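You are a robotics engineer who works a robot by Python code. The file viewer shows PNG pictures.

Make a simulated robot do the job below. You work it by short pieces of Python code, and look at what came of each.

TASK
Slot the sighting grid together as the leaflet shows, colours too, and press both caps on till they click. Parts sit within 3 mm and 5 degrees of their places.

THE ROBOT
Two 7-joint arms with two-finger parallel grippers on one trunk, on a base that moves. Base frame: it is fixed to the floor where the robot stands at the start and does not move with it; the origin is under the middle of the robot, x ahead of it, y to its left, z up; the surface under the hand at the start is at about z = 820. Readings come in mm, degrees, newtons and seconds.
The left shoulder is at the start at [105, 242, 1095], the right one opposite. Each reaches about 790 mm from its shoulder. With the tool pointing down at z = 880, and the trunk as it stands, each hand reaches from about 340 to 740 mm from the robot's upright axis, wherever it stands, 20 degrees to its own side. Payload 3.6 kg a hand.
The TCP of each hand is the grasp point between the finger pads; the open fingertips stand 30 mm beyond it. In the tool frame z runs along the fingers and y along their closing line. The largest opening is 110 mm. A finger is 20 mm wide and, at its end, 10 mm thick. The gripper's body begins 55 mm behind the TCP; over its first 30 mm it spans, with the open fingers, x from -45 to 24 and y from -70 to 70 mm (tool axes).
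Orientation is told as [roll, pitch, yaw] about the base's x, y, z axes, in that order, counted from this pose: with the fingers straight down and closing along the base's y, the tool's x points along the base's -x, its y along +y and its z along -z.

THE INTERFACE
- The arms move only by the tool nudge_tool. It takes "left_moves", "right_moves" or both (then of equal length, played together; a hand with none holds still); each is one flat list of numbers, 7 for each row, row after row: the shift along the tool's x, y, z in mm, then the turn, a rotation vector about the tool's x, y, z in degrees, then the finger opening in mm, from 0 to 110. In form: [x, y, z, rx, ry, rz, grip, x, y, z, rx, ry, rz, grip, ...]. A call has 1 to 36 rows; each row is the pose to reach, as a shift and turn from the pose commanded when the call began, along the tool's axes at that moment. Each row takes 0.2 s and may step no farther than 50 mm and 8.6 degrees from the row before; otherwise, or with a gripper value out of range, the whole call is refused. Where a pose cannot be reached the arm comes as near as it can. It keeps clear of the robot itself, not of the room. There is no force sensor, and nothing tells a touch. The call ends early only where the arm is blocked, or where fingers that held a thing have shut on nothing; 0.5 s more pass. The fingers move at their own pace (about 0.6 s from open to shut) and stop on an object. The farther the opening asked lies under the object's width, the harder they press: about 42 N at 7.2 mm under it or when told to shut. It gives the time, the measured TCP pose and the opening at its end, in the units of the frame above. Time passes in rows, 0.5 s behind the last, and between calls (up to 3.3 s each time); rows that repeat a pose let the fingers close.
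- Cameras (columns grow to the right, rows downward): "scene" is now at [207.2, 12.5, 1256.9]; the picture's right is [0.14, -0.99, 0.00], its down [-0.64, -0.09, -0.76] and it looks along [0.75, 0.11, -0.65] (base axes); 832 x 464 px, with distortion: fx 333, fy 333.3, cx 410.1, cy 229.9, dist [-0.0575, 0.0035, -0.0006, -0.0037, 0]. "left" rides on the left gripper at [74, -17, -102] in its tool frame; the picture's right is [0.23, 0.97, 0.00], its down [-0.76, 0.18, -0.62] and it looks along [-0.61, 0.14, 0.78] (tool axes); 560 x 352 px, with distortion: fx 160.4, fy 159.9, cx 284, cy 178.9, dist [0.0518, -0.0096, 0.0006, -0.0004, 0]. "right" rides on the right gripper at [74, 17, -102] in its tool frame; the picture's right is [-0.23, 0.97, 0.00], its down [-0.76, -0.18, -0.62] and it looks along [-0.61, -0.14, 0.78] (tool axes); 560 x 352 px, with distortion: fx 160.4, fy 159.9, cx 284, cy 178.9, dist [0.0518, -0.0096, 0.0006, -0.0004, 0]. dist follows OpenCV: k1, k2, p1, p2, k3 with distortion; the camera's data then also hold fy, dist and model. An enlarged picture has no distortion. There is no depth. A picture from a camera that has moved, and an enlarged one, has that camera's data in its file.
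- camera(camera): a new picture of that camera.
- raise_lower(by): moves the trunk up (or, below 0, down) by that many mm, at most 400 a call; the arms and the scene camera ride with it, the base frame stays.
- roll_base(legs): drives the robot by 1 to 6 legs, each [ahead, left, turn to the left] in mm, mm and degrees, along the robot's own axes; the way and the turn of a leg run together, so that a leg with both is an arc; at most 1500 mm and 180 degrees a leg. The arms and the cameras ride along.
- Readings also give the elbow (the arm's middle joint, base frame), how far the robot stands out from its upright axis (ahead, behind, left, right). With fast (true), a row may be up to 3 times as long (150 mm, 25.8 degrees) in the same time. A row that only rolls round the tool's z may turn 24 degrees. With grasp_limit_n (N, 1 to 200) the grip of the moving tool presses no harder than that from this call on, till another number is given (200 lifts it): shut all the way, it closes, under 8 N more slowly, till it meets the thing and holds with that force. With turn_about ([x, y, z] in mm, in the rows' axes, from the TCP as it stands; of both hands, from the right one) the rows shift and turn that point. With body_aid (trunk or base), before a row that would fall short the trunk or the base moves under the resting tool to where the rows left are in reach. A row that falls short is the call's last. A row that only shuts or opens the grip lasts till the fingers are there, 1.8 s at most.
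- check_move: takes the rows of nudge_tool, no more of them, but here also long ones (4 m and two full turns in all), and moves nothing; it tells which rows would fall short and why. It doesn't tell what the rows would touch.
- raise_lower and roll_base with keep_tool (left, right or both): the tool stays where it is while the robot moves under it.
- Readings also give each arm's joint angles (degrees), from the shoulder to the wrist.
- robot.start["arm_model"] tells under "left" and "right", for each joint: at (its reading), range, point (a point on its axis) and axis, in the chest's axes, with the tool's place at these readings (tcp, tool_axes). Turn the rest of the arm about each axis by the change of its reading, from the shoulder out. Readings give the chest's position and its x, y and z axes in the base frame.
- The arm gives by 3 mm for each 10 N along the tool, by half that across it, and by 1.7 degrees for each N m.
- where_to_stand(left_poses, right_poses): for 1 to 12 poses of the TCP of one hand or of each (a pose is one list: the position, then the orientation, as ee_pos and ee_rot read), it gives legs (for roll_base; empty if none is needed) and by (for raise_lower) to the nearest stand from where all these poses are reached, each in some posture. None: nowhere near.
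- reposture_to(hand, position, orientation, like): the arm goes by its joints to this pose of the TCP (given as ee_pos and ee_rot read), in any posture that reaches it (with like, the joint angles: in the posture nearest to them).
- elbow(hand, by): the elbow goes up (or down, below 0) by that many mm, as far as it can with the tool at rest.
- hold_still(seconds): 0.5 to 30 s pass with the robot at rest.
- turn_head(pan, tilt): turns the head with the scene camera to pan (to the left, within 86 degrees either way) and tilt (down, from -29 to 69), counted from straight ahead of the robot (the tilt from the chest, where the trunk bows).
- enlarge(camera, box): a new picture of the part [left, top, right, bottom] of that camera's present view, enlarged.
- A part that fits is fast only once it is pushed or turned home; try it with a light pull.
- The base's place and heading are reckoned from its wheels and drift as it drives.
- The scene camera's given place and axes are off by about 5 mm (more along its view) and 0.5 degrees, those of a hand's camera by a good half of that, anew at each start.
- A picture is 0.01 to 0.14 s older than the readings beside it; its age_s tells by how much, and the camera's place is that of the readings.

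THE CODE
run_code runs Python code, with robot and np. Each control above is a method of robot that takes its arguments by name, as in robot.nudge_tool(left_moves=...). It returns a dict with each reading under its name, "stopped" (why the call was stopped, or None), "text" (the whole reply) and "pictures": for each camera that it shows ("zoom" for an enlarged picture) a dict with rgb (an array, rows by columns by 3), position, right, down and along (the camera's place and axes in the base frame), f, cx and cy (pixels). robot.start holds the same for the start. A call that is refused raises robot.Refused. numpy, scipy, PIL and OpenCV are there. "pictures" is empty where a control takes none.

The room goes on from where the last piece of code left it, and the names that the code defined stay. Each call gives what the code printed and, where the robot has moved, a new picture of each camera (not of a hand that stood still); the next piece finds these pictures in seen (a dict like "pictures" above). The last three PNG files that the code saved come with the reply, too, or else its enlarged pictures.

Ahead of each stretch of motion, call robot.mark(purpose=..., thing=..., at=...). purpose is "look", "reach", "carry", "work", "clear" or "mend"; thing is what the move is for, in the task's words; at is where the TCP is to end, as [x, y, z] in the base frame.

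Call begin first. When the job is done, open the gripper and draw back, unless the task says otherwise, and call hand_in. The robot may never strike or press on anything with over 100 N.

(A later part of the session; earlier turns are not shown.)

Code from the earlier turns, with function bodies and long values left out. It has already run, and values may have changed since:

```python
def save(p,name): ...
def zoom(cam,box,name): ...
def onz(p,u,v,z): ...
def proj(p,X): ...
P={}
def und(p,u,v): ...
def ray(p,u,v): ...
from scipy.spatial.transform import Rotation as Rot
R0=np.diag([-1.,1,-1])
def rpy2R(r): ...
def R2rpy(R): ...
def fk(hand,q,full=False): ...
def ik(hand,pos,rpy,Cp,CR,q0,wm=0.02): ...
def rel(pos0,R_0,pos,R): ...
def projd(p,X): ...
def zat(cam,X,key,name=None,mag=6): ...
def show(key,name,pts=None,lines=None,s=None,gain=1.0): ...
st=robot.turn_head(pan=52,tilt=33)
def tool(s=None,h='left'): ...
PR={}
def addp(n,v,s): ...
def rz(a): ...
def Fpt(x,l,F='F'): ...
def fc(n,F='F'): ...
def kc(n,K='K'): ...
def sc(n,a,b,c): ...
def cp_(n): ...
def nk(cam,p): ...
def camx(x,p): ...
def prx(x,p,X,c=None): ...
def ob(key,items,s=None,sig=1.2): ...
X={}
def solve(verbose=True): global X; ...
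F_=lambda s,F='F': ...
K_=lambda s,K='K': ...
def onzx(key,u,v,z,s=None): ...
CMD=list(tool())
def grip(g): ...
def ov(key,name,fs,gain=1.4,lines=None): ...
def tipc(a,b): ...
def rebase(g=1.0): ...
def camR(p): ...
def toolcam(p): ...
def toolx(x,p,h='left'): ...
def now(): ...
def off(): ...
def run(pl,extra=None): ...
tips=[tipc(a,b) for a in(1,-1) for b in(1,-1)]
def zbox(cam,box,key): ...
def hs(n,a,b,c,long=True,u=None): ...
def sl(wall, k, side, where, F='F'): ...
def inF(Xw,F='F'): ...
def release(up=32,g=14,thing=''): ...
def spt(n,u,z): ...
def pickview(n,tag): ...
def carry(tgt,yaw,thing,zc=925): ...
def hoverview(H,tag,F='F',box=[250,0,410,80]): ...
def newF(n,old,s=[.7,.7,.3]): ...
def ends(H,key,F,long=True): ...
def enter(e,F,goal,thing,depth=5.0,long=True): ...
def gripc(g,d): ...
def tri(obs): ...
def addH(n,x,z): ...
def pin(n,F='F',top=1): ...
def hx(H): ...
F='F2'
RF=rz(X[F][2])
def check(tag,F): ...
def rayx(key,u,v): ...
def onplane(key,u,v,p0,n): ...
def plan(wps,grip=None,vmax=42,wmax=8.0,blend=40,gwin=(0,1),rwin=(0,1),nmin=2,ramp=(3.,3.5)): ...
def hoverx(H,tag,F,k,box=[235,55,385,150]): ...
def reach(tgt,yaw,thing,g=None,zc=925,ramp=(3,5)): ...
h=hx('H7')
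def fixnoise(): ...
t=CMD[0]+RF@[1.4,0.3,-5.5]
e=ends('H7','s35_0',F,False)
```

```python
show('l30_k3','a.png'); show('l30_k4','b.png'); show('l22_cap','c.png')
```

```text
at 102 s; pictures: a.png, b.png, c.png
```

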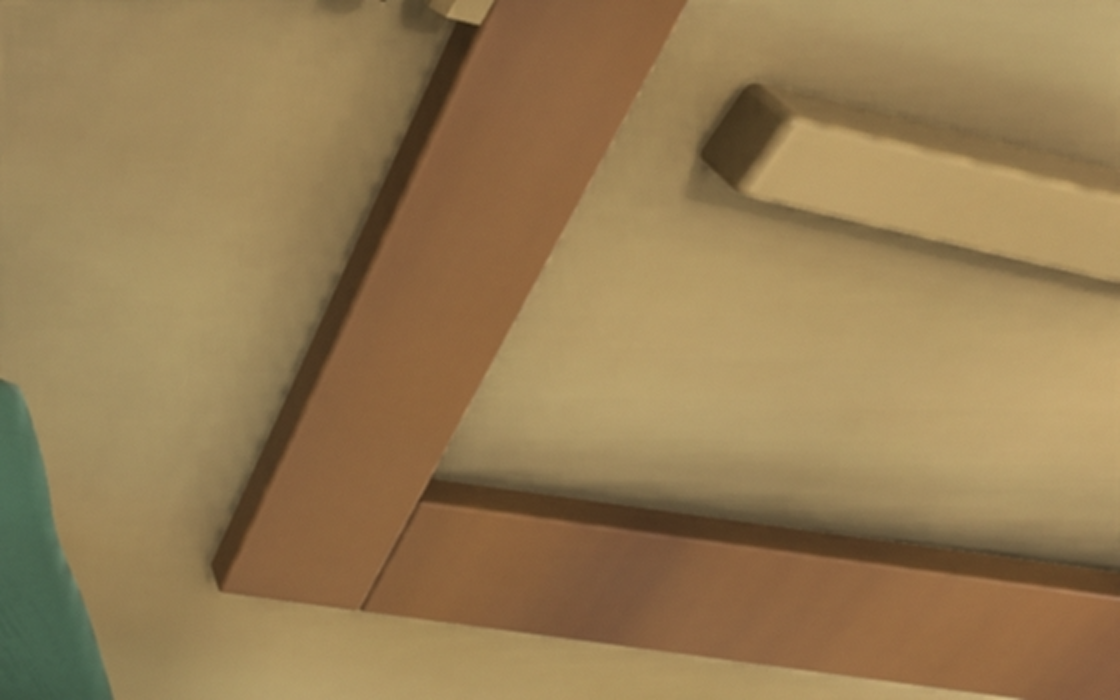

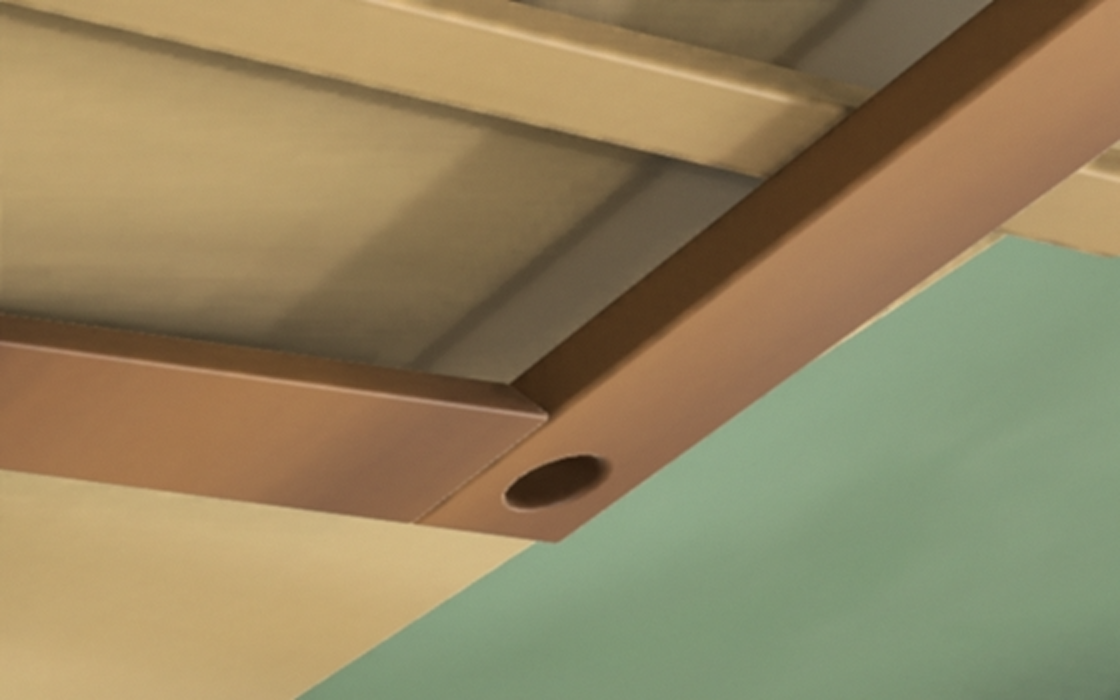

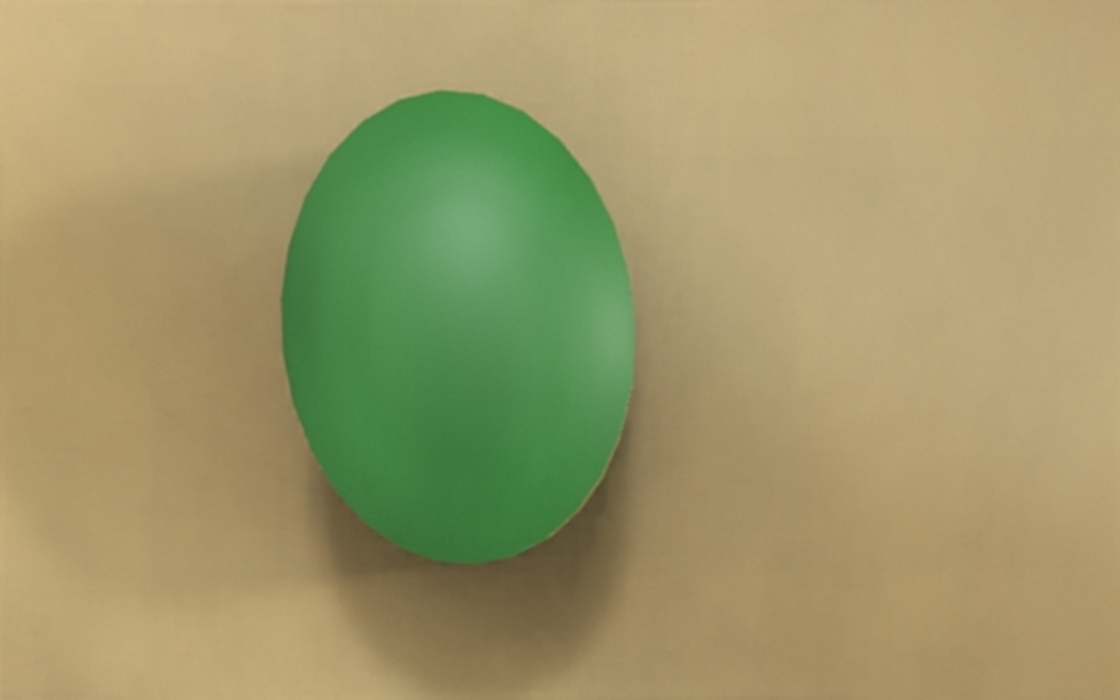

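```python
addp('K2',[580,10,838,2,-1,5],50)
addp('Kt',5,2)
def kb(n,K):
    g=kc(n,K); return lambda x,p: g(x,p)-Rot.from_euler('xyz',x[K][3:],degrees=True).apply([0,0,x['Kt'][0]])
ob('s35_kf',K_('4 113 123,3 741 246,4h 131 144,4i 151 169,3i 677 274','K2')+[(kb('4i','K2'),151,182),(kb('3i','K2'),675,287)])
ob('s35_kn',K_('1 42 189,2 730 380,2h 698 338,1i 123 152,2i 667 297','K2')+[(kb('1','K2'),43,200)])
ob('l30_k3',K_('3 222 591,3i 422 501','K2')+[(kb('3','K2'),212,568),(kb('3i','K2'),429,479)][:1]); ob('l30_k4',K_('4 556 543,4i 549 417,4h 556 482','K2')+[(kb('4i','K2'),511,383)])
solve(['K2','Kd','Kt','ztray','zt','F2','Fd','cap1','cap2','caph'])
for n in '1234': print(n,kc(n,'K2')(X,None)-[0,0,X['ztray'][0]])
RK=Rot.from_euler('xyz',X['K2'][3:],degrees=True).as_matrix(); OK=X['K2'][:3]
zb=X['ztray'][0]+8
for u,v in [(123,241),(112,260),(620,366),(616,387)]: print('batten',RK.T@(onzx('s35_kf',u,v,zb)-OK))
print('hole dia',np.linalg.norm(onzx('s35_kn',681,336,834)-onzx('s35_kn',715,340,834)))
zc=X['ztray'][0]+X['caph'][0]
q=np.array([onzx('l22_cap',u,v,zc) for u,v in [(282,315),(636,340),(450,89),(468,565)]]); print(q,np.linalg.norm(q[0]-q[1]),np.linalg.norm(q[2]-q[3]))
zp=Fpt(X,[0,0,X['pin'][1]],F)[2]
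print('pin top dia',np.linalg.norm(onzx('l19_a',1008,275,zp)-onzx('l19_a',992,323,zp)),'pin dia',np.linalg.norm(onzx('l19_a',985,246,zp-8)-onzx('l19_a',950,312,zp-8)))
```

```text
rms 0.52
  out 2 fr_a (127.0, 240.0) [-2.98 -1.01]
  out 8 fr_b (722.0, 241.0) [ 1.41 -2.66]
  out 72 h1_e (294.0, 221.0) [-4.4  -1.44]
K2 [594.76  12.45 836.34   2.86   0.18  10.17] +- [0.46 0.46 0.64 0.12 0.15 0.1 ]
Kd [211.42 175.3   15.81   7.7 ] +- [0.45 0.29 0.07 0.1 ]
Kt [4.47] +- [0.17]
ztray [827.55] +- [0.58]
zt [820.48] +- [0.46]
F2 [722.2  390.18  75.99] +- [0.31 0.31 0.06]
Fd [211.51 175.36  21.84  15.96] +- [0.3  0.23 0.13 0.06]
cap1 [ 538.08 -120.73] +- [0.65 0.56]
cap2 [ 614.71 -182.66] +- [0.8  0.64]
caph [13.18] +- [0.61]
1 [475.27  79.96  13.51]
2 [506.15 -92.38   4.75]
3 [714.25 -55.06   4.08]
4 [683.37 117.28  12.84]
batten [63.78 71.54 -4.17]
batten [55.94 72.07 -4.22]
batten [ 49.44 -59.82   2.35]
batten [ 42.15 -59.47   2.31]
hole dia 8.000760761505255
[[ 616.56 -191.99  840.72]
 [ 612.1  -174.59  840.72]
 [ 606.2  -185.89  840.72]
 [ 623.47 -180.43  840.72]] 17.963680447074818 18.115653788556696
pin top dia 4.1284445246301935 pin dia 6.152158627394911
at 102 s; pictures: none, as the robot has not moved
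```

```python
vb=X['Kd'][1]/2-X['Kd'][2]/2
tgt=OK+RK@[0,vb,30-5.8]-np.array([0.3,0,0.7])
Rt=rz(.25)@RK@R0; print(tgt,R2rpy(Rt))
reach(tgt,Rt,'brown cover frame',g=30,zc=915)
tp,tR=now()
zat('left',tp+tR@[20,0,30],'l36_b',mag=4)
zbox('left',[240,0,400,80],'l36_a')
zat('scene',tp+[0,0,-20],'s36_a',mag=6)
L=[(kc('1','K2'),kc('4','K2')),(kc('1i','K2'),kc('4i','K2'))]
ov('l36_b','b.png',tips,lines=L); ov('l36_a','a.png',[kc('1','K2'),kc('1i','K2')]); ov('s36_a','c.png',tips,lines=L)
print(RK.T@(tp-OK)-[0,vb,0])
```

```text
[580.7   89.67 863.79] [ 2.86  0.18 10.42]
every row is in reach
t 105.7 rows 12 stopped None 
 cmd [580.7   89.67 863.79] [ 2.86  0.18 10.42] 
 got [580.8, 90.1, 863.6] [2.9, 0.0, 10.1] gap 29.0 
 q [20.4, 114.0, 4.4, 137.7, 136.4, -92.7, 111.3] chest [193.1, -106.1, 998.0] elbow [477.6, 341.1, 1120.7]
 cam [580.65  90.15 863.87] [ 2.87 -0.05 10.18] d [-0.05  0.47  0.08]
l36_b [(704, 462), (442, 406), (653, 604), (411, 556)]
l36_a [(801, -120), (516, 112)]
s36_a [(311, 283), (442, 313), (345, 219), (472, 247)]
[-0.26  0.5  23.55]
at 106 s; pictures: scene, left, b.png, a.png, c.png
```

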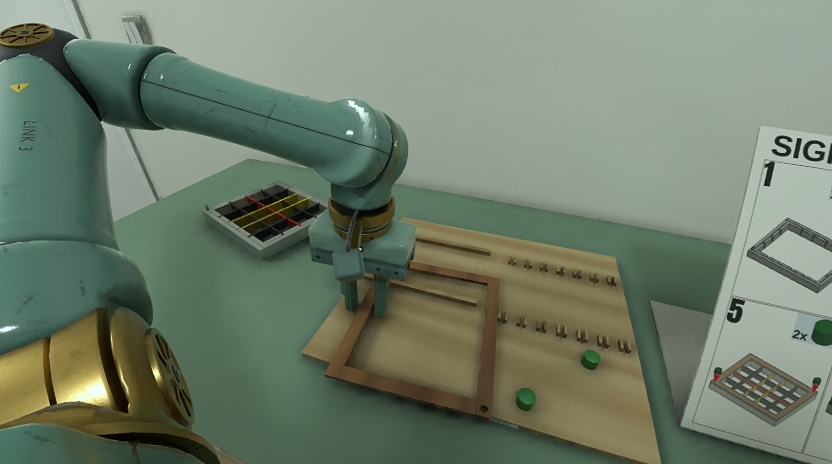

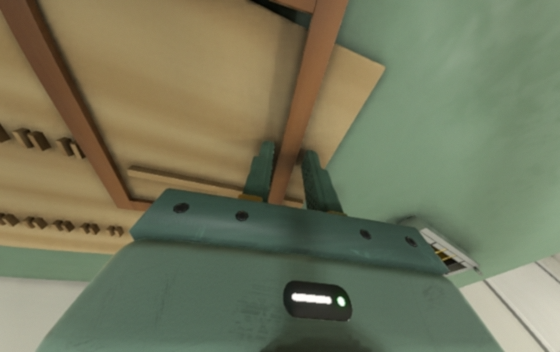

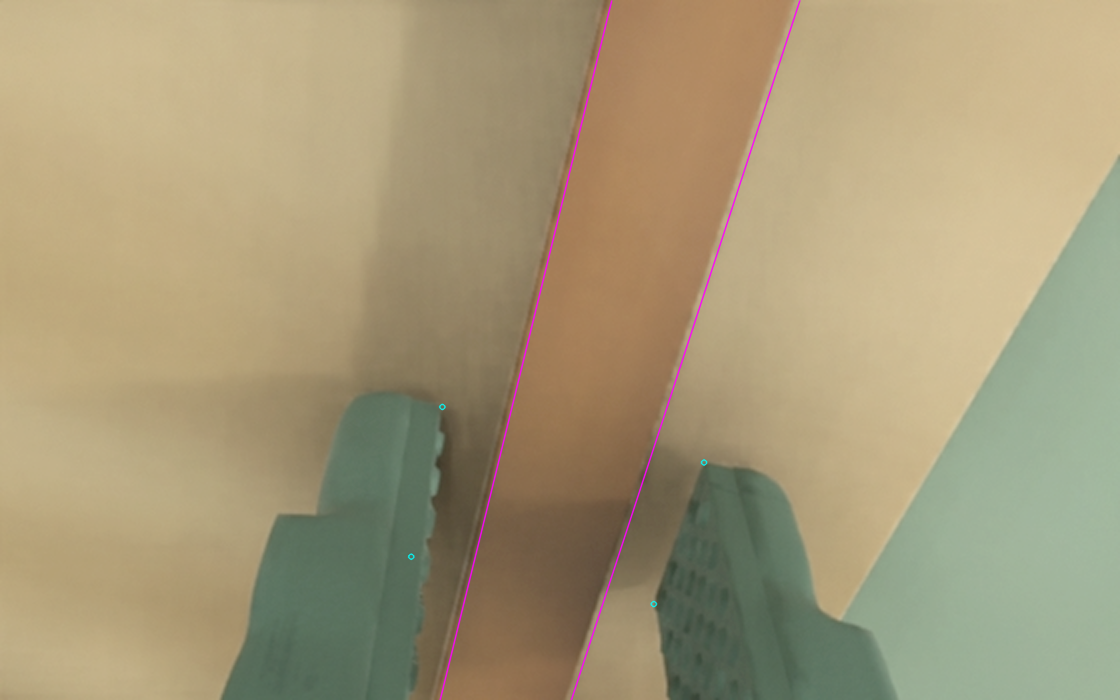

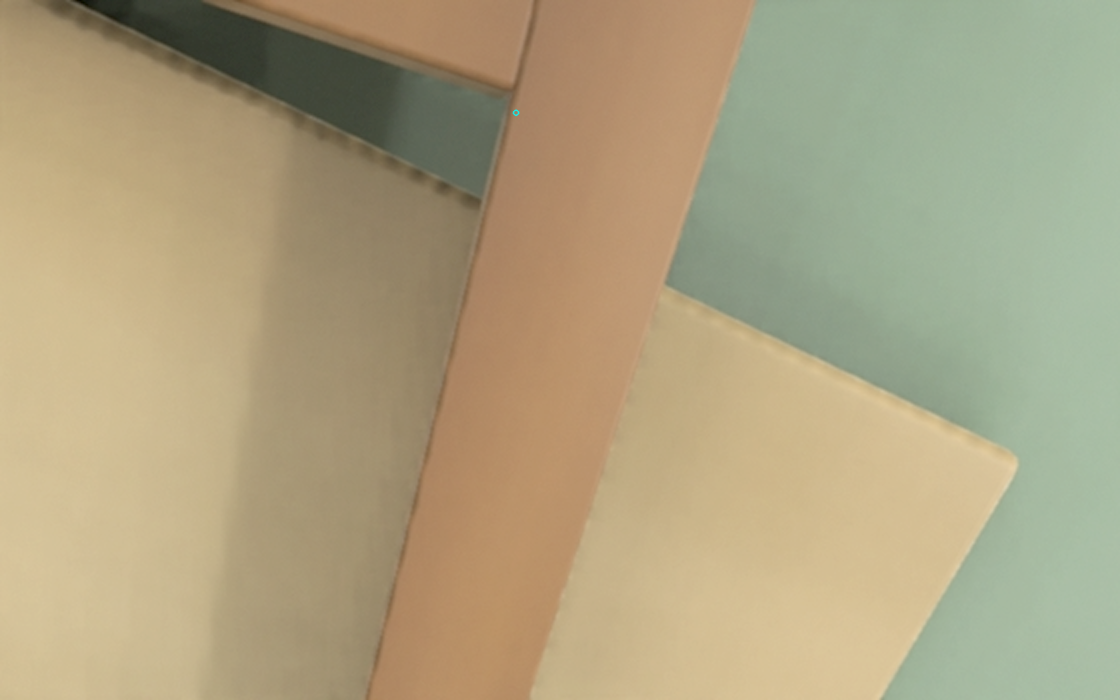

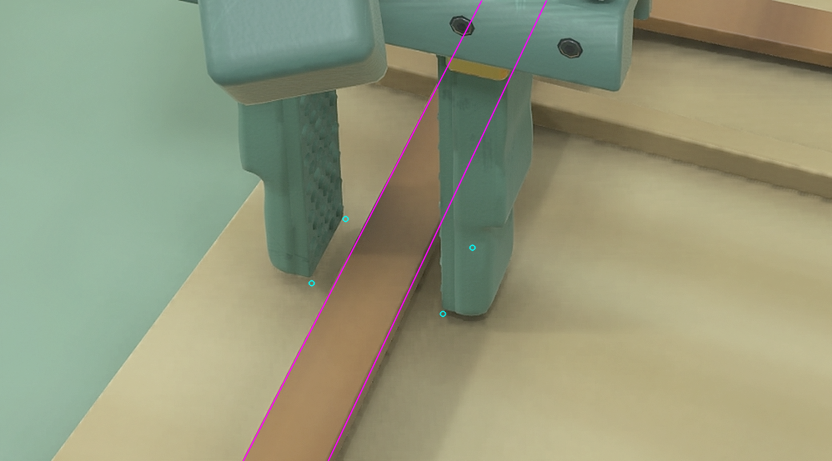

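```python
gripc(0,RK@[0,-0.6,-0.6])
t=CMD[0]+[0,0,40]
goalK=Fpt(X,[0,vb,X['pin'][1]+4+29],F)
robot.mark(purpose='carry',thing='brown cover frame',at=list(goalK))
print(st['left_finger_gap']); assert 11<st['left_finger_gap']<16.5
run(plan([(t,[0,0,10.4])],vmax=14,rwin=(.1,.9)))
def hk(n,H='HK',bot=False):
    a,b={'1':(-1,1),'2':(-1,-1),'3':(1,-1),'4':(1,1)}[n[0]]
    def f(x,p):
        tp,tR=toolx(x,p); L,W,w,h=x['Kd']; i=w if 'i' in n else h if 'h' in n else 0
        l=np.array([a*(L/2-i),b*(W/2-i)-(W/2-w/2),-x['Kt'][0] if bot else 0])
        return tp+tR@(x[H][:3]+Rot.from_rotvec(np.radians(x[H][3:])).apply(R0@l))
    return f
addp('HK',[0,0,24,0,0,0],[2,.4,1.5,3,1,.3]); X['HK']=PR['HK'][0].copy()
zbox('scene',[300,220,520,420],'s37_a'); zbox('left',[240,0,400,80],'l37_a'); zbox('left',[80,160,180,225],'l37_b')
ks_=['1','1i','2','2i','2h','3','3i','4','4h']
ov('s37_a','a.png',[hk(n) for n in ks_]); ov('l37_a','b.png',[hk('1i')]); ov('l37_b','c.png',[hk('3'),hk('3i')])
```

```text
t 106.4 rows 2 stopped None 
 cmd [580.8   89.11 863.16] [ 2.86  0.18 10.42] 
 got [581.3, 89.9, 863.9] [3.1, -0.1, 10.2] gap 14.8 
 q [20.2, 114.1, 4.6, 137.5, 136.5, -92.8, 111.2] chest [193.2, -106.2, 997.9] elbow [475.1, 339.1, 1119.1]
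 cam [582.14  90.04 864.26] [ 2.89  0.04 10.25] d [1.34 0.93 1.09]
14.8
t 108.0 rows 6 stopped None 
 cmd [580.8   89.11 903.16] [ 0.   0.  10.4] 
 got [579.7, 89.6, 901.6] [0.0, -0.1, 10.3] gap 14.8 
 q [29.8, 115.2, 2.9, 135.8, 145.1, -96.3, 108.7] chest [193.1, -106.3, 998.0] elbow [455.1, 348.6, 1131.1]
 cam [580.52  89.45 904.2 ] [-0.11 -0.18 10.16] d [-0.28  0.34  1.04]
s37_a [(210, 299), (258, 277), (621, 392), (582, 347), (601, 370), (628, 73), (601, 84), (358, 35), (366, 43)]
l37_a [(520, 113)]
l37_b [(452, 517), (567, 439)]
at 108 s; pictures: scene, left, a.png, b.png, c.png
```

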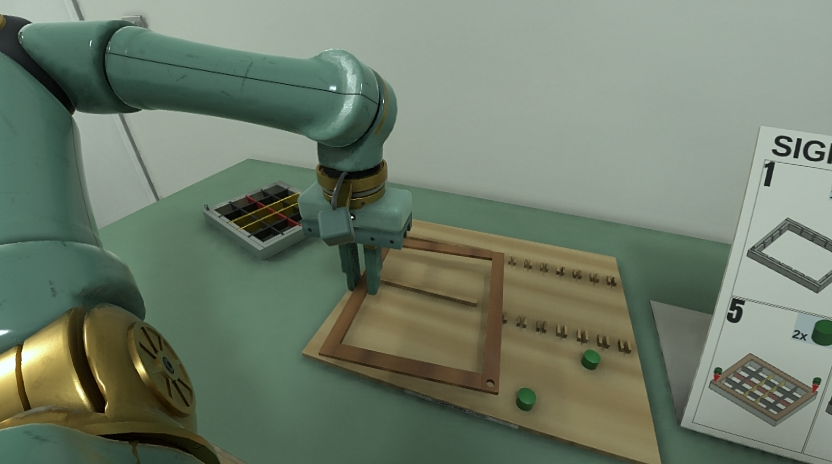

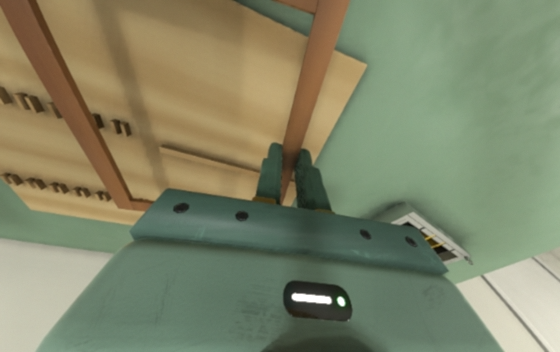

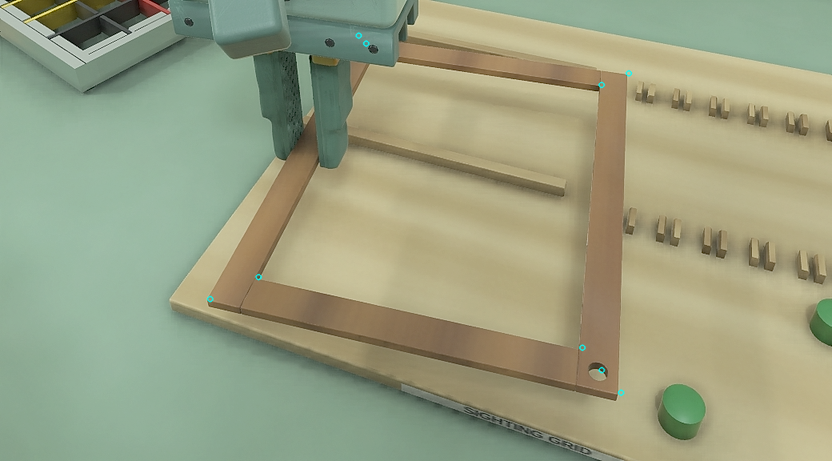

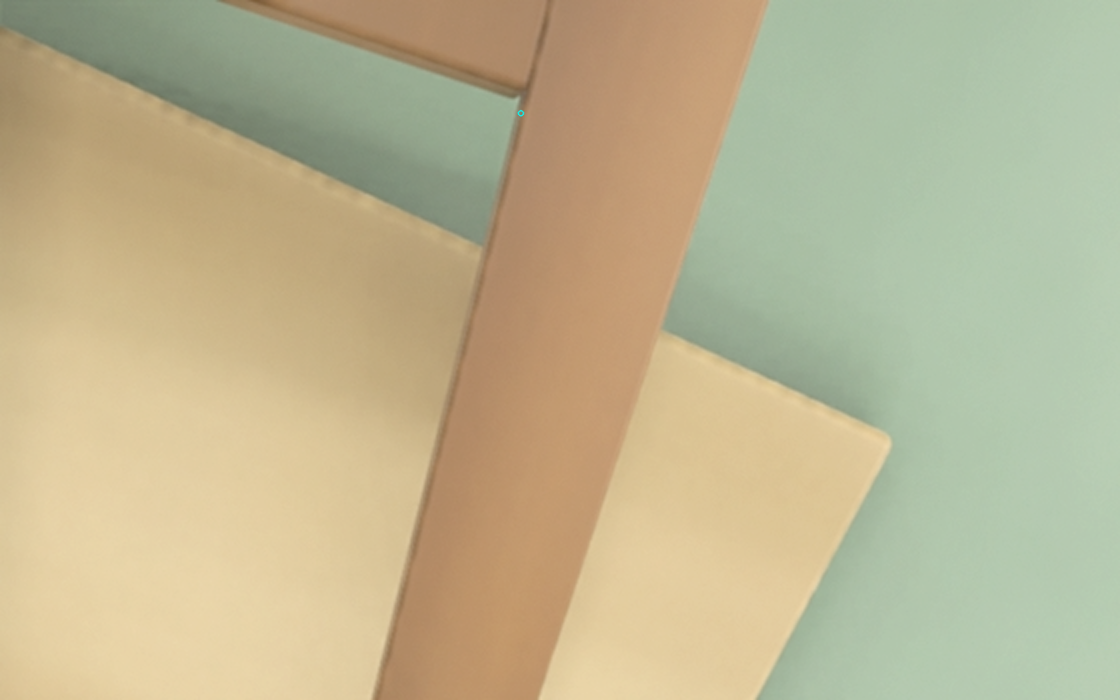

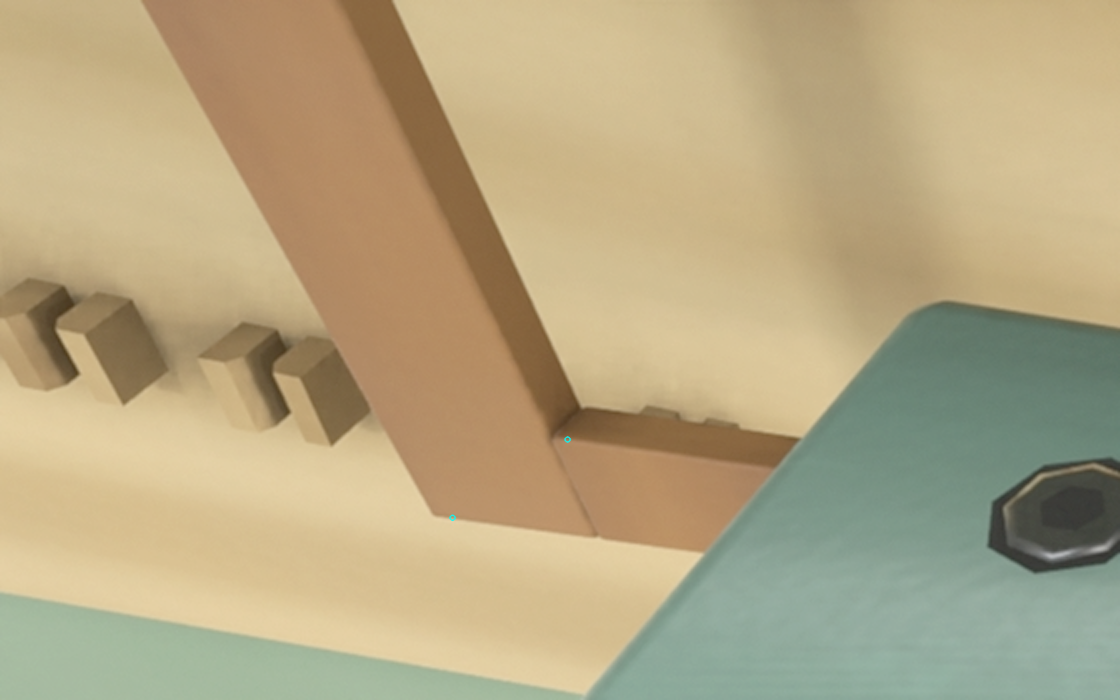

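```python
HK_=lambda s,H='HK':[(hk(a,H),float(u),float(v)) for a,u,v in [t.split() for t in s.split(',')]]
ob('s37_a',HK_('1 208 299,1i 256 277,2 617 393,2i 578 348,2h 597 371,3 627 73,3i 600 84'))
ob('l37_a',HK_('1i 528 88')); ob('l37_b',HK_('3 434 516,3i 553 437'))
fixnoise(); solve(['HK','Kd','n_left_%.1f'%st['t']])
def coverpose(h,H='HK'):  # TCP pose that puts the cover's underside h above the frame top
    Rh=Rot.from_rotvec(np.radians(X[H][3:])).as_matrix()
    Rt=rz(X[F][2])@R0@Rh.T
    return Fpt(X,[0,X['Kd'][1]/2-X['Kd'][2]/2,h+X['Kt'][0]],F)-Rt@X[H][:3],Rt
tp_,Rt=coverpose(X['pin'][1]+5); print(tp_,R2rpy(Rt))
tgt=tp_-np.array([1.5,0,0.3]); b=tgt+[0,-10,22]
pl=plan([CMD[0]+[8,40,10],b,(tgt,rz(.3)@Rt)],rwin=(0.05,.92),blend=25,vmax=32,wmax=6,ramp=(4,5))
c=robot.check_move(left_moves=pl[0]); print(c['text']); assert 'every row' in c['text']
robot.mark(purpose='carry',thing='brown cover frame',at=list(tgt)); run(pl)
def coverview(tag,H='HK'):
    zat('scene',Fpt(X,[60,70,10],F),'s%s_a'%tag,mag=9); zat('scene',Fpt(X,[-100,-10,10],F),'s%s_b'%tag,mag=7.5); zbox('left',[240,0,400,80],'l%s_a'%tag)
    ov('s%s_a'%tag,'a.png',[hk(n,H) for n in['4','4h','4i']]+[fc('A',F),pin('A',F)])
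    ov('s%s_b'%tag,'b.png',[hk(n,H) for n in['1','1i','2','2h','2i']]+[fc('B',F),fc('Bi',F),fc('C',F),pin('C',F)])
    ov('l%s_a'%tag,'c.png',[hk('1i',H),fc('Bi',F),fc('B',F)])
coverview('38')
```

```text
rms 0.52
  out 2 fr_a (127.0, 240.0) [-2.96 -1.  ]
  out 8 fr_b (722.0, 241.0) [ 1.37 -2.63]
  out 72 h1_e (294.0, 221.0) [-4.37 -1.44]
HK [ 1.28 -0.01 23.61  0.11 -0.27  0.08] +- [0.3  0.19 0.74 0.3  0.27 0.09]
Kd [211.74 175.46  15.83   7.71] +- [0.47 0.33 0.07 0.09]
n_left_108.0 [ 0.83  0.68 -0.38  0.01  0.01 -0.01] +- [0.65 0.58 0.62 0.08 0.08 0.07]
[645.18 410.78 888.86] [ 0.11  0.27 76.1 ]
every row is in reach
t 111.6 rows 17 stopped None 
 cmd [643.68 410.78 888.56] [ 0.11  0.27 76.4 ] 
 got [647.0, 410.2, 888.8] [0.0, 0.3, 75.8] gap 14.8 
 q [61.4, 124.8, -57.4, 91.9, 144.6, -94.2, 103.7] chest [193.1, -106.0, 998.3] elbow [361.5, 382.1, 1122.6]
 cam [646.49 412.41 888.63] [-0.04  0.28 75.84] d [2.81 1.63 0.07]
s38_a [(181, 146), (233, 143), (288, 140), (214, 241), (246, 185)]
s38_b [(7, 376), (36, 318), (637, 73), (595, 75), (549, 78), (37, 466), (64, 406), (649, 153), (600, 110)]
l38_a [(528, 89), (503, 106), (741, -90)]
at 112 s; pictures: scene, left, a.png, b.png, c.png
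```

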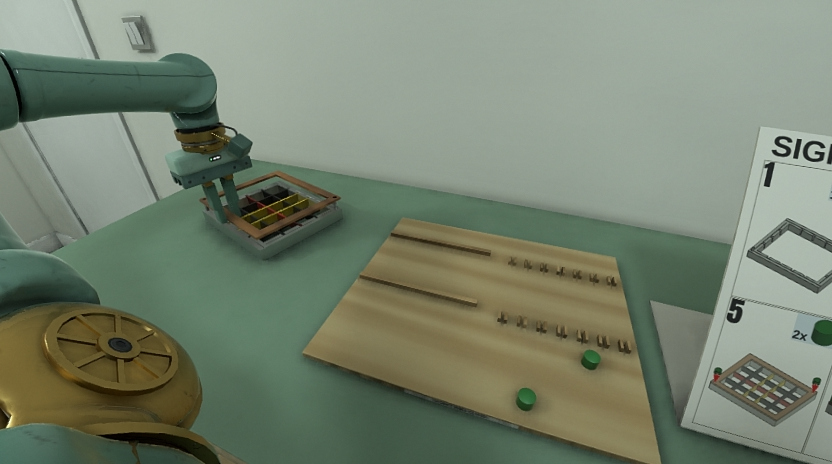

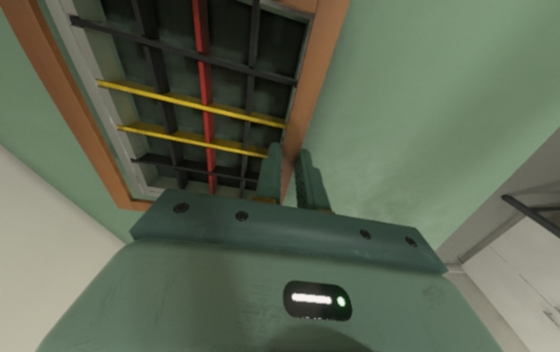

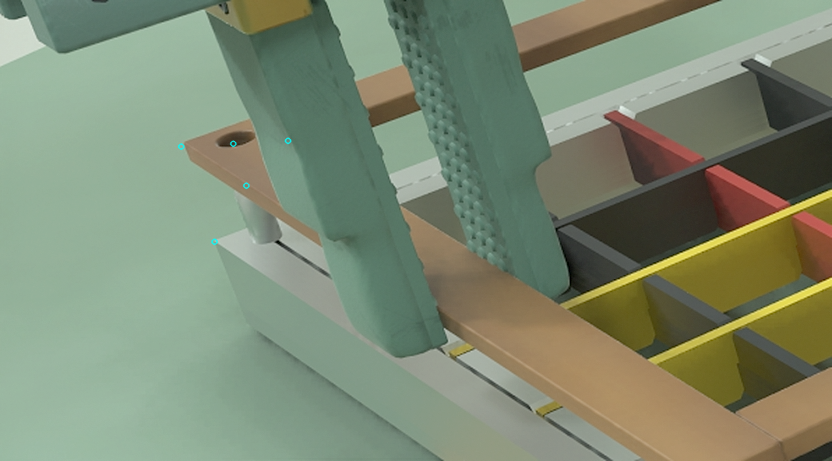

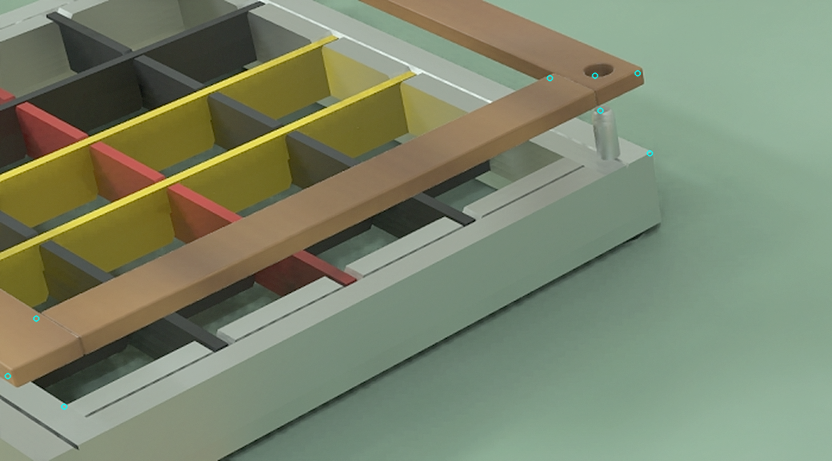

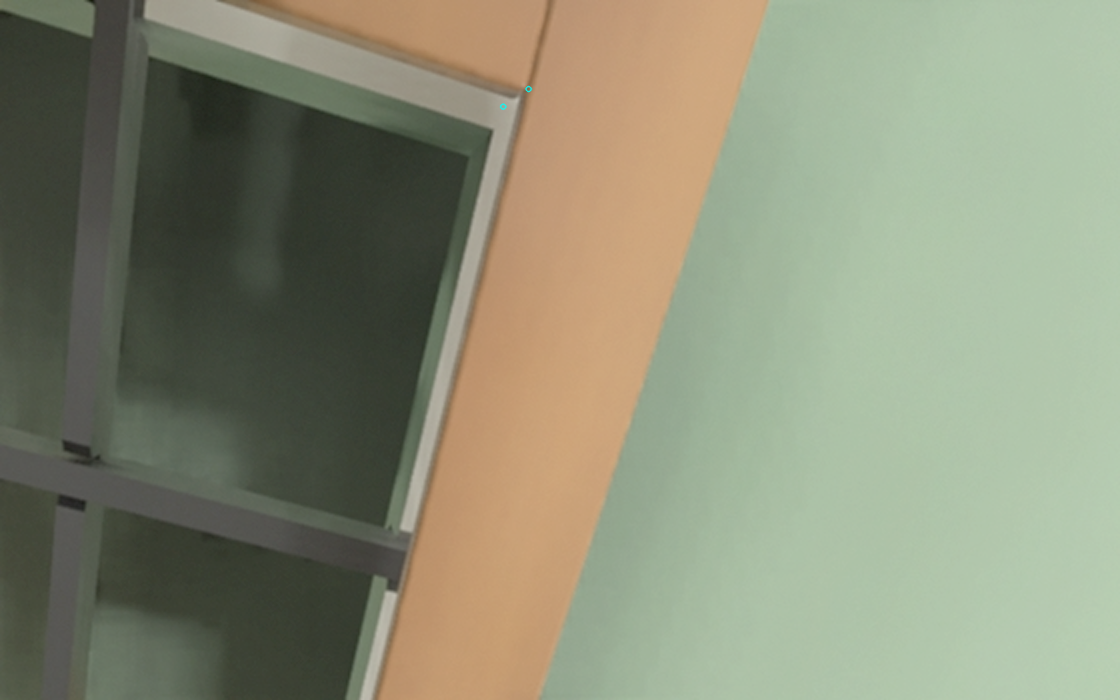

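```python
zbox('left',[80,160,180,225],'l38_b'); ov('l38_b','a.png',[hk('3'),hk('3i'),fc('Di',F),fc('Dib',F),fc('D',F)])
zbox('left',[20,0,160,110],'l38_c'); ov('l38_c','b.png',[sl('-v',k,s,'top',F) for k in(-1.5,-.5) for s in(-1,1)])
zat('scene',Fpt(X,[80,-70,15],F),'s38_c',mag=9); ov('s38_c','c.png',[hk('3'),hk('3i'),fc('Di',F),fc('D',F)])
```

```text
l38_b [(435, 516), (552, 436), (714, 280), (833, 162), (602, 359)]
l38_c [(478, 87), (508, 167), (631, 493), (652, 549)]
s38_c [(385, 151), (365, 186), (384, 274), (403, 237)]
at 112 s; pictures: a.png, b.png, c.png
```

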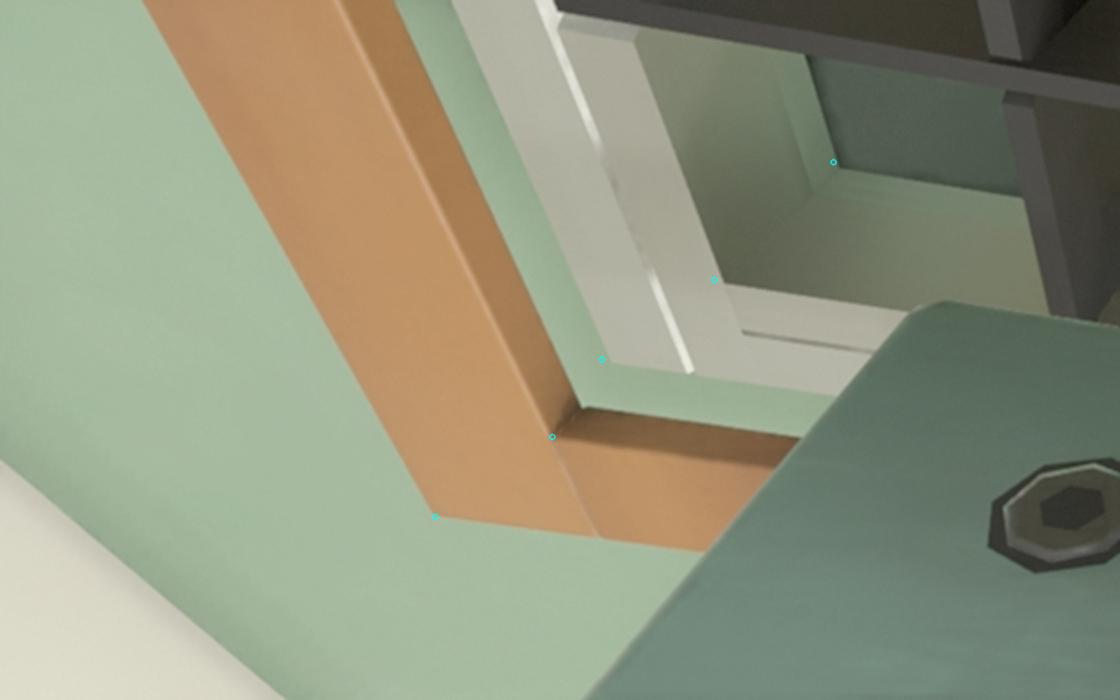

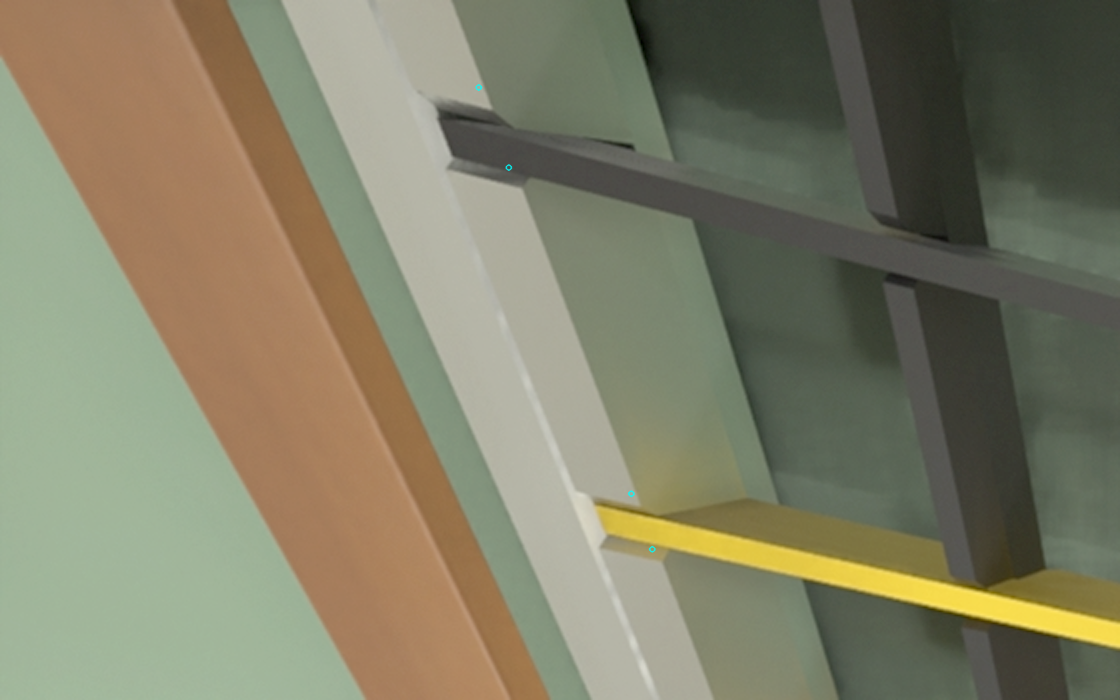

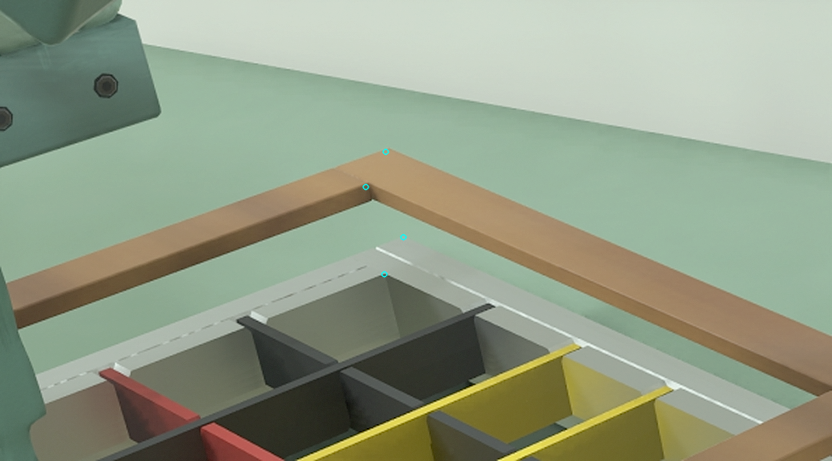

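```python
ob('s38_a',HK_('4 182 143,4h 236 139')+F_('A 215 241',F))
ob('s38_b',HK_('1 12 373,1i 41 314,2 642 67,2h 599 70,2i 553 73')+F_('Bi 64 406,C 649 153',F)+[(pin('C',F),601,110)])
ob('s38_c',HK_('3 388 147,3i 369 182')+F_('D 403 237,Di 384 274',F))
ob('l38_a',HK_('1i 528 88')+F_('Bi 494 129,Bib 468 156',F))
ob('l38_b',HK_('3 434 516,3i 553 437')+F_('Di 722 283,Dib 840 167,D 608 361',F)+[(hk('3i',bot=True),581,406)])
ob('l38_c',[(sl('-v',-1.5,-1,'top',F),492,108),(sl('-v',-1.5,1,'top',F),524,187),(sl('-v',-.5,-1,'top',F),639,505),(sl('-v',-.5,1,'top',F),661,561)])
fixnoise(); solve(['HK','Kd','Kt','F2','n_left_%.1f'%st['t']])
def holes(key):
    d=np.array([inF(hk(n,bot=True)(X,P[key]),F)-inF(pin(m,F)(X,None),F) for n,m in[('4h','A'),('2h','C')]]); print('hole - pin top',d); return d
d=holes('l38_a')
```

```text
rms 0.52
  out 2 fr_a (127.0, 240.0) [-2.95 -1.05]
  out 8 fr_b (722.0, 241.0) [ 1.3  -2.65]
  out 72 h1_e (294.0, 221.0) [-4.26 -1.38]
HK [ 1.34 -0.11 23.44  0.17 -0.13  0.05] +- [0.26 0.16 0.47 0.11 0.09 0.08]
Kd [211.85 175.55  15.86   7.74] +- [0.43 0.29 0.07 0.08]
Kt [4.44] +- [0.15]
F2 [722.3  390.28  76.02] +- [0.3  0.29 0.06]
n_left_111.6 [-0.42 -1.31  0.98  0.04  0.01  0.02] +- [0.35 0.39 0.34 0.07 0.07 0.05]
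hole - pin top [[ 0.55 -1.21  5.87]
 [-0.47 -0.72  6.81]]
at 112 s; pictures: none, as the robot has not moved
```

```python
RF=rz(X[F][2]); cen=Fpt(X,[0,0,0],F); dy=0.2
sh=RF@[0,0.95,0]+(rz(dy)-np.eye(3))@(CMD[0]-cen)
robot.mark(purpose='carry',thing='brown cover frame',at=list(CMD[0]+sh+[0,0,-17]))
run(plan([CMD[0]+sh+[0,0,-2],(CMD[0]+sh+[0,0,-11.5],rz(dy)@CMD[1])],vmax=3.5,blend=1,rwin=(0,.3)))
coverview('39'); d=holes('l39_a')
```

```text
t 113.3 rows 7 stopped None 
 cmd [642.68 410.74 877.06] [ 0.11  0.27 76.6 ] 
 got [644.9, 409.6, 877.9] [0.1, 0.3, 76.2] gap 14.8 
 q [61.9, 124.5, -59.3, 92.9, 143.1, -92.0, 103.5] chest [193.0, -106.0, 998.3] elbow [360.8, 382.3, 1118.9]
 cam [644.47 412.04 877.22] [ 0.16  0.25 76.12] d [1.79 1.3  0.16]
s39_a [(190, 197), (242, 194), (297, 191), (215, 241), (246, 185)]
s39_b [(18, 422), (46, 363), (640, 113), (597, 116), (552, 118), (38, 466), (64, 406), (650, 153), (600, 110)]
l39_a [(527, 87), (499, 95), (759, -118)]
hole - pin top [[ 1.08  1.1  -6.53]
 [ 0.79  0.68 -6.06]]
at 113 s; pictures: scene, left, a.png, b.png, c.png
```

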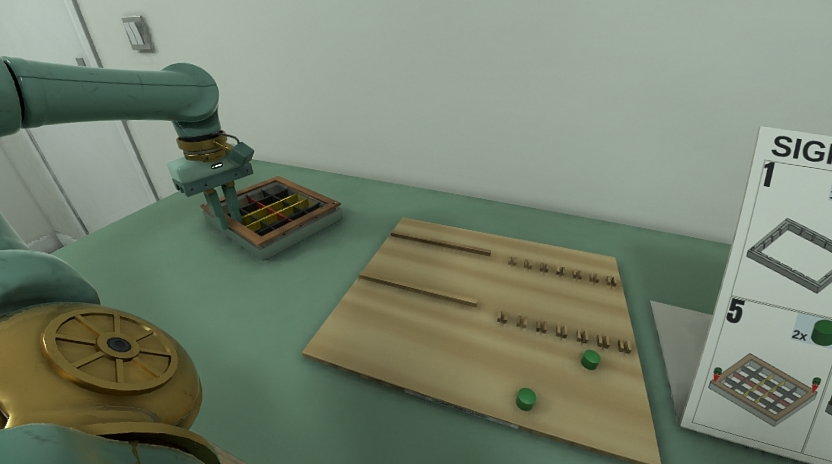

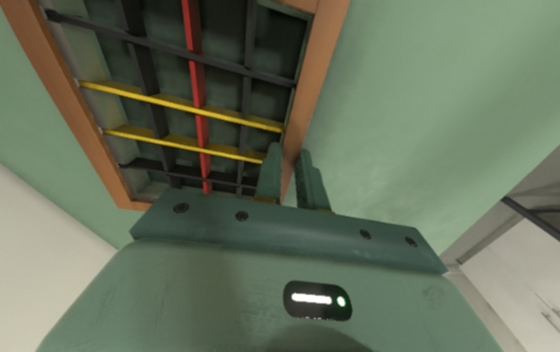

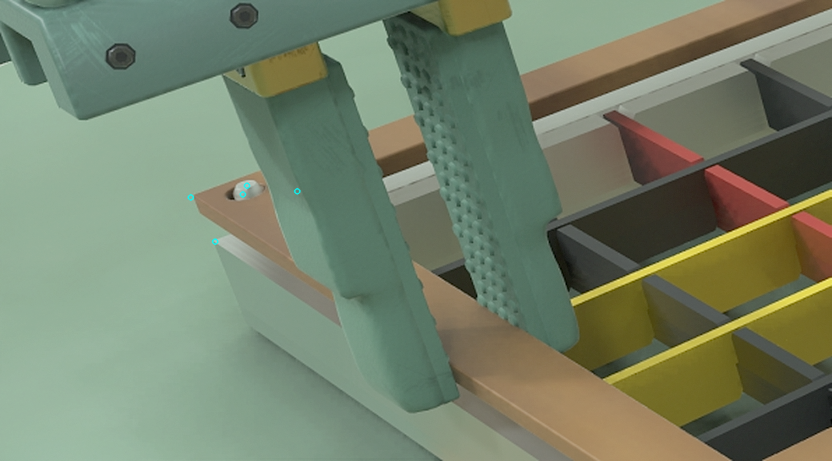

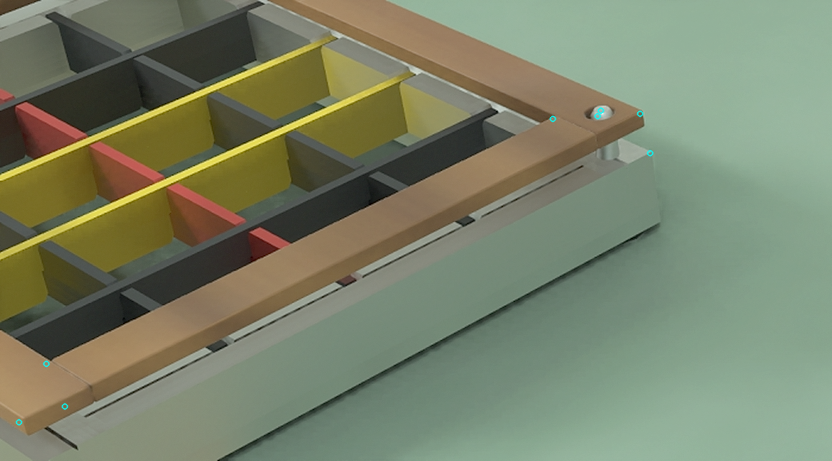

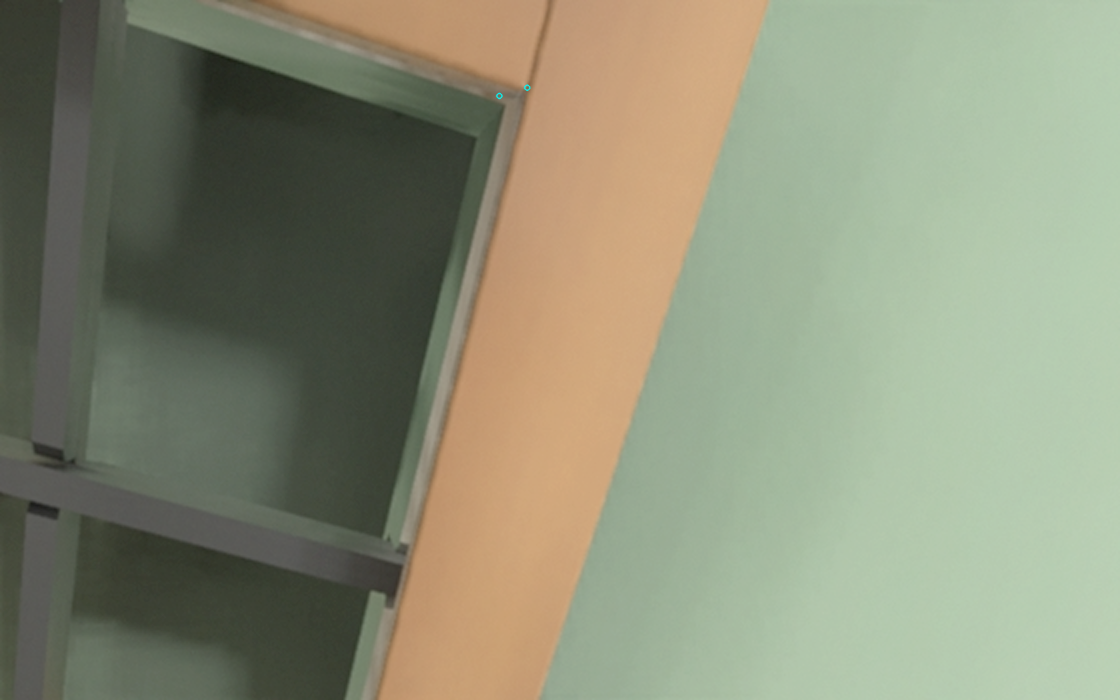

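```python
run(plan([(CMD[0]+RF@[-0.2,-0.2,-6.0],None)],vmax=3))
release(thing='brown cover frame',up=36,g=30)
check('40',F)
zbox('scene',[495,335,625,420],'s40_c'); ov('s40_c','b.png',[cp_('cap1'),cp_('cap2')])
tgt=np.r_[X['cap1'],861.5]-np.array([-0.5,0,0.5])
b=tgt.copy(); b[2]=920
pl=plan([CMD[0]+[0,-25,18],[600,100,925],b,(tgt,[0,0,-10])],rwin=(.03,.8),blend=40,ramp=(3,5))
print(robot.check_move(left_moves=pl[0])['text'])
```

```text
t 114.2 rows 4 stopped None 
 cmd [642.83 410.5  871.06] [ 0.11  0.27 76.6 ] 
 got [645.1, 410.1, 874.4] [0.0, 0.1, 76.3] gap 14.8 
 q [61.9, 124.1, -59.6, 92.9, 142.4, -91.3, 103.4] chest [191.4, -105.1, 998.3] elbow [361.9, 384.3, 1117.9]
 cam [644.9  411.01 872.77] [-0.09  0.16 76.23] d [2.07 0.51 1.71]
t 115.7 rows 4 stopped None 
 cmd [642.83 410.5  907.06] [ 0.11  0.27 76.6 ] 
 got [645.1, 408.8, 906.6] [0.1, 0.1, 76.3] gap 29.7 
 q [60.7, 126.1, -54.8, 91.5, 146.8, -97.3, 105.1] chest [192.4, -105.3, 998.9] elbow [356.6, 379.4, 1128.7]
 cam [643.91 410.56 907.73] [ 0.03 -0.02 76.27] d [1.08 0.07 0.68]
s40_a [(16, 225), (82, 222), (334, 441), (353, 398), (777, 215), (714, 218), (443, 65)]
s40_c [(237, 314), (573, 120)]
every row is in reach
at 116 s; pictures: scene, left, a.png, b.png
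```

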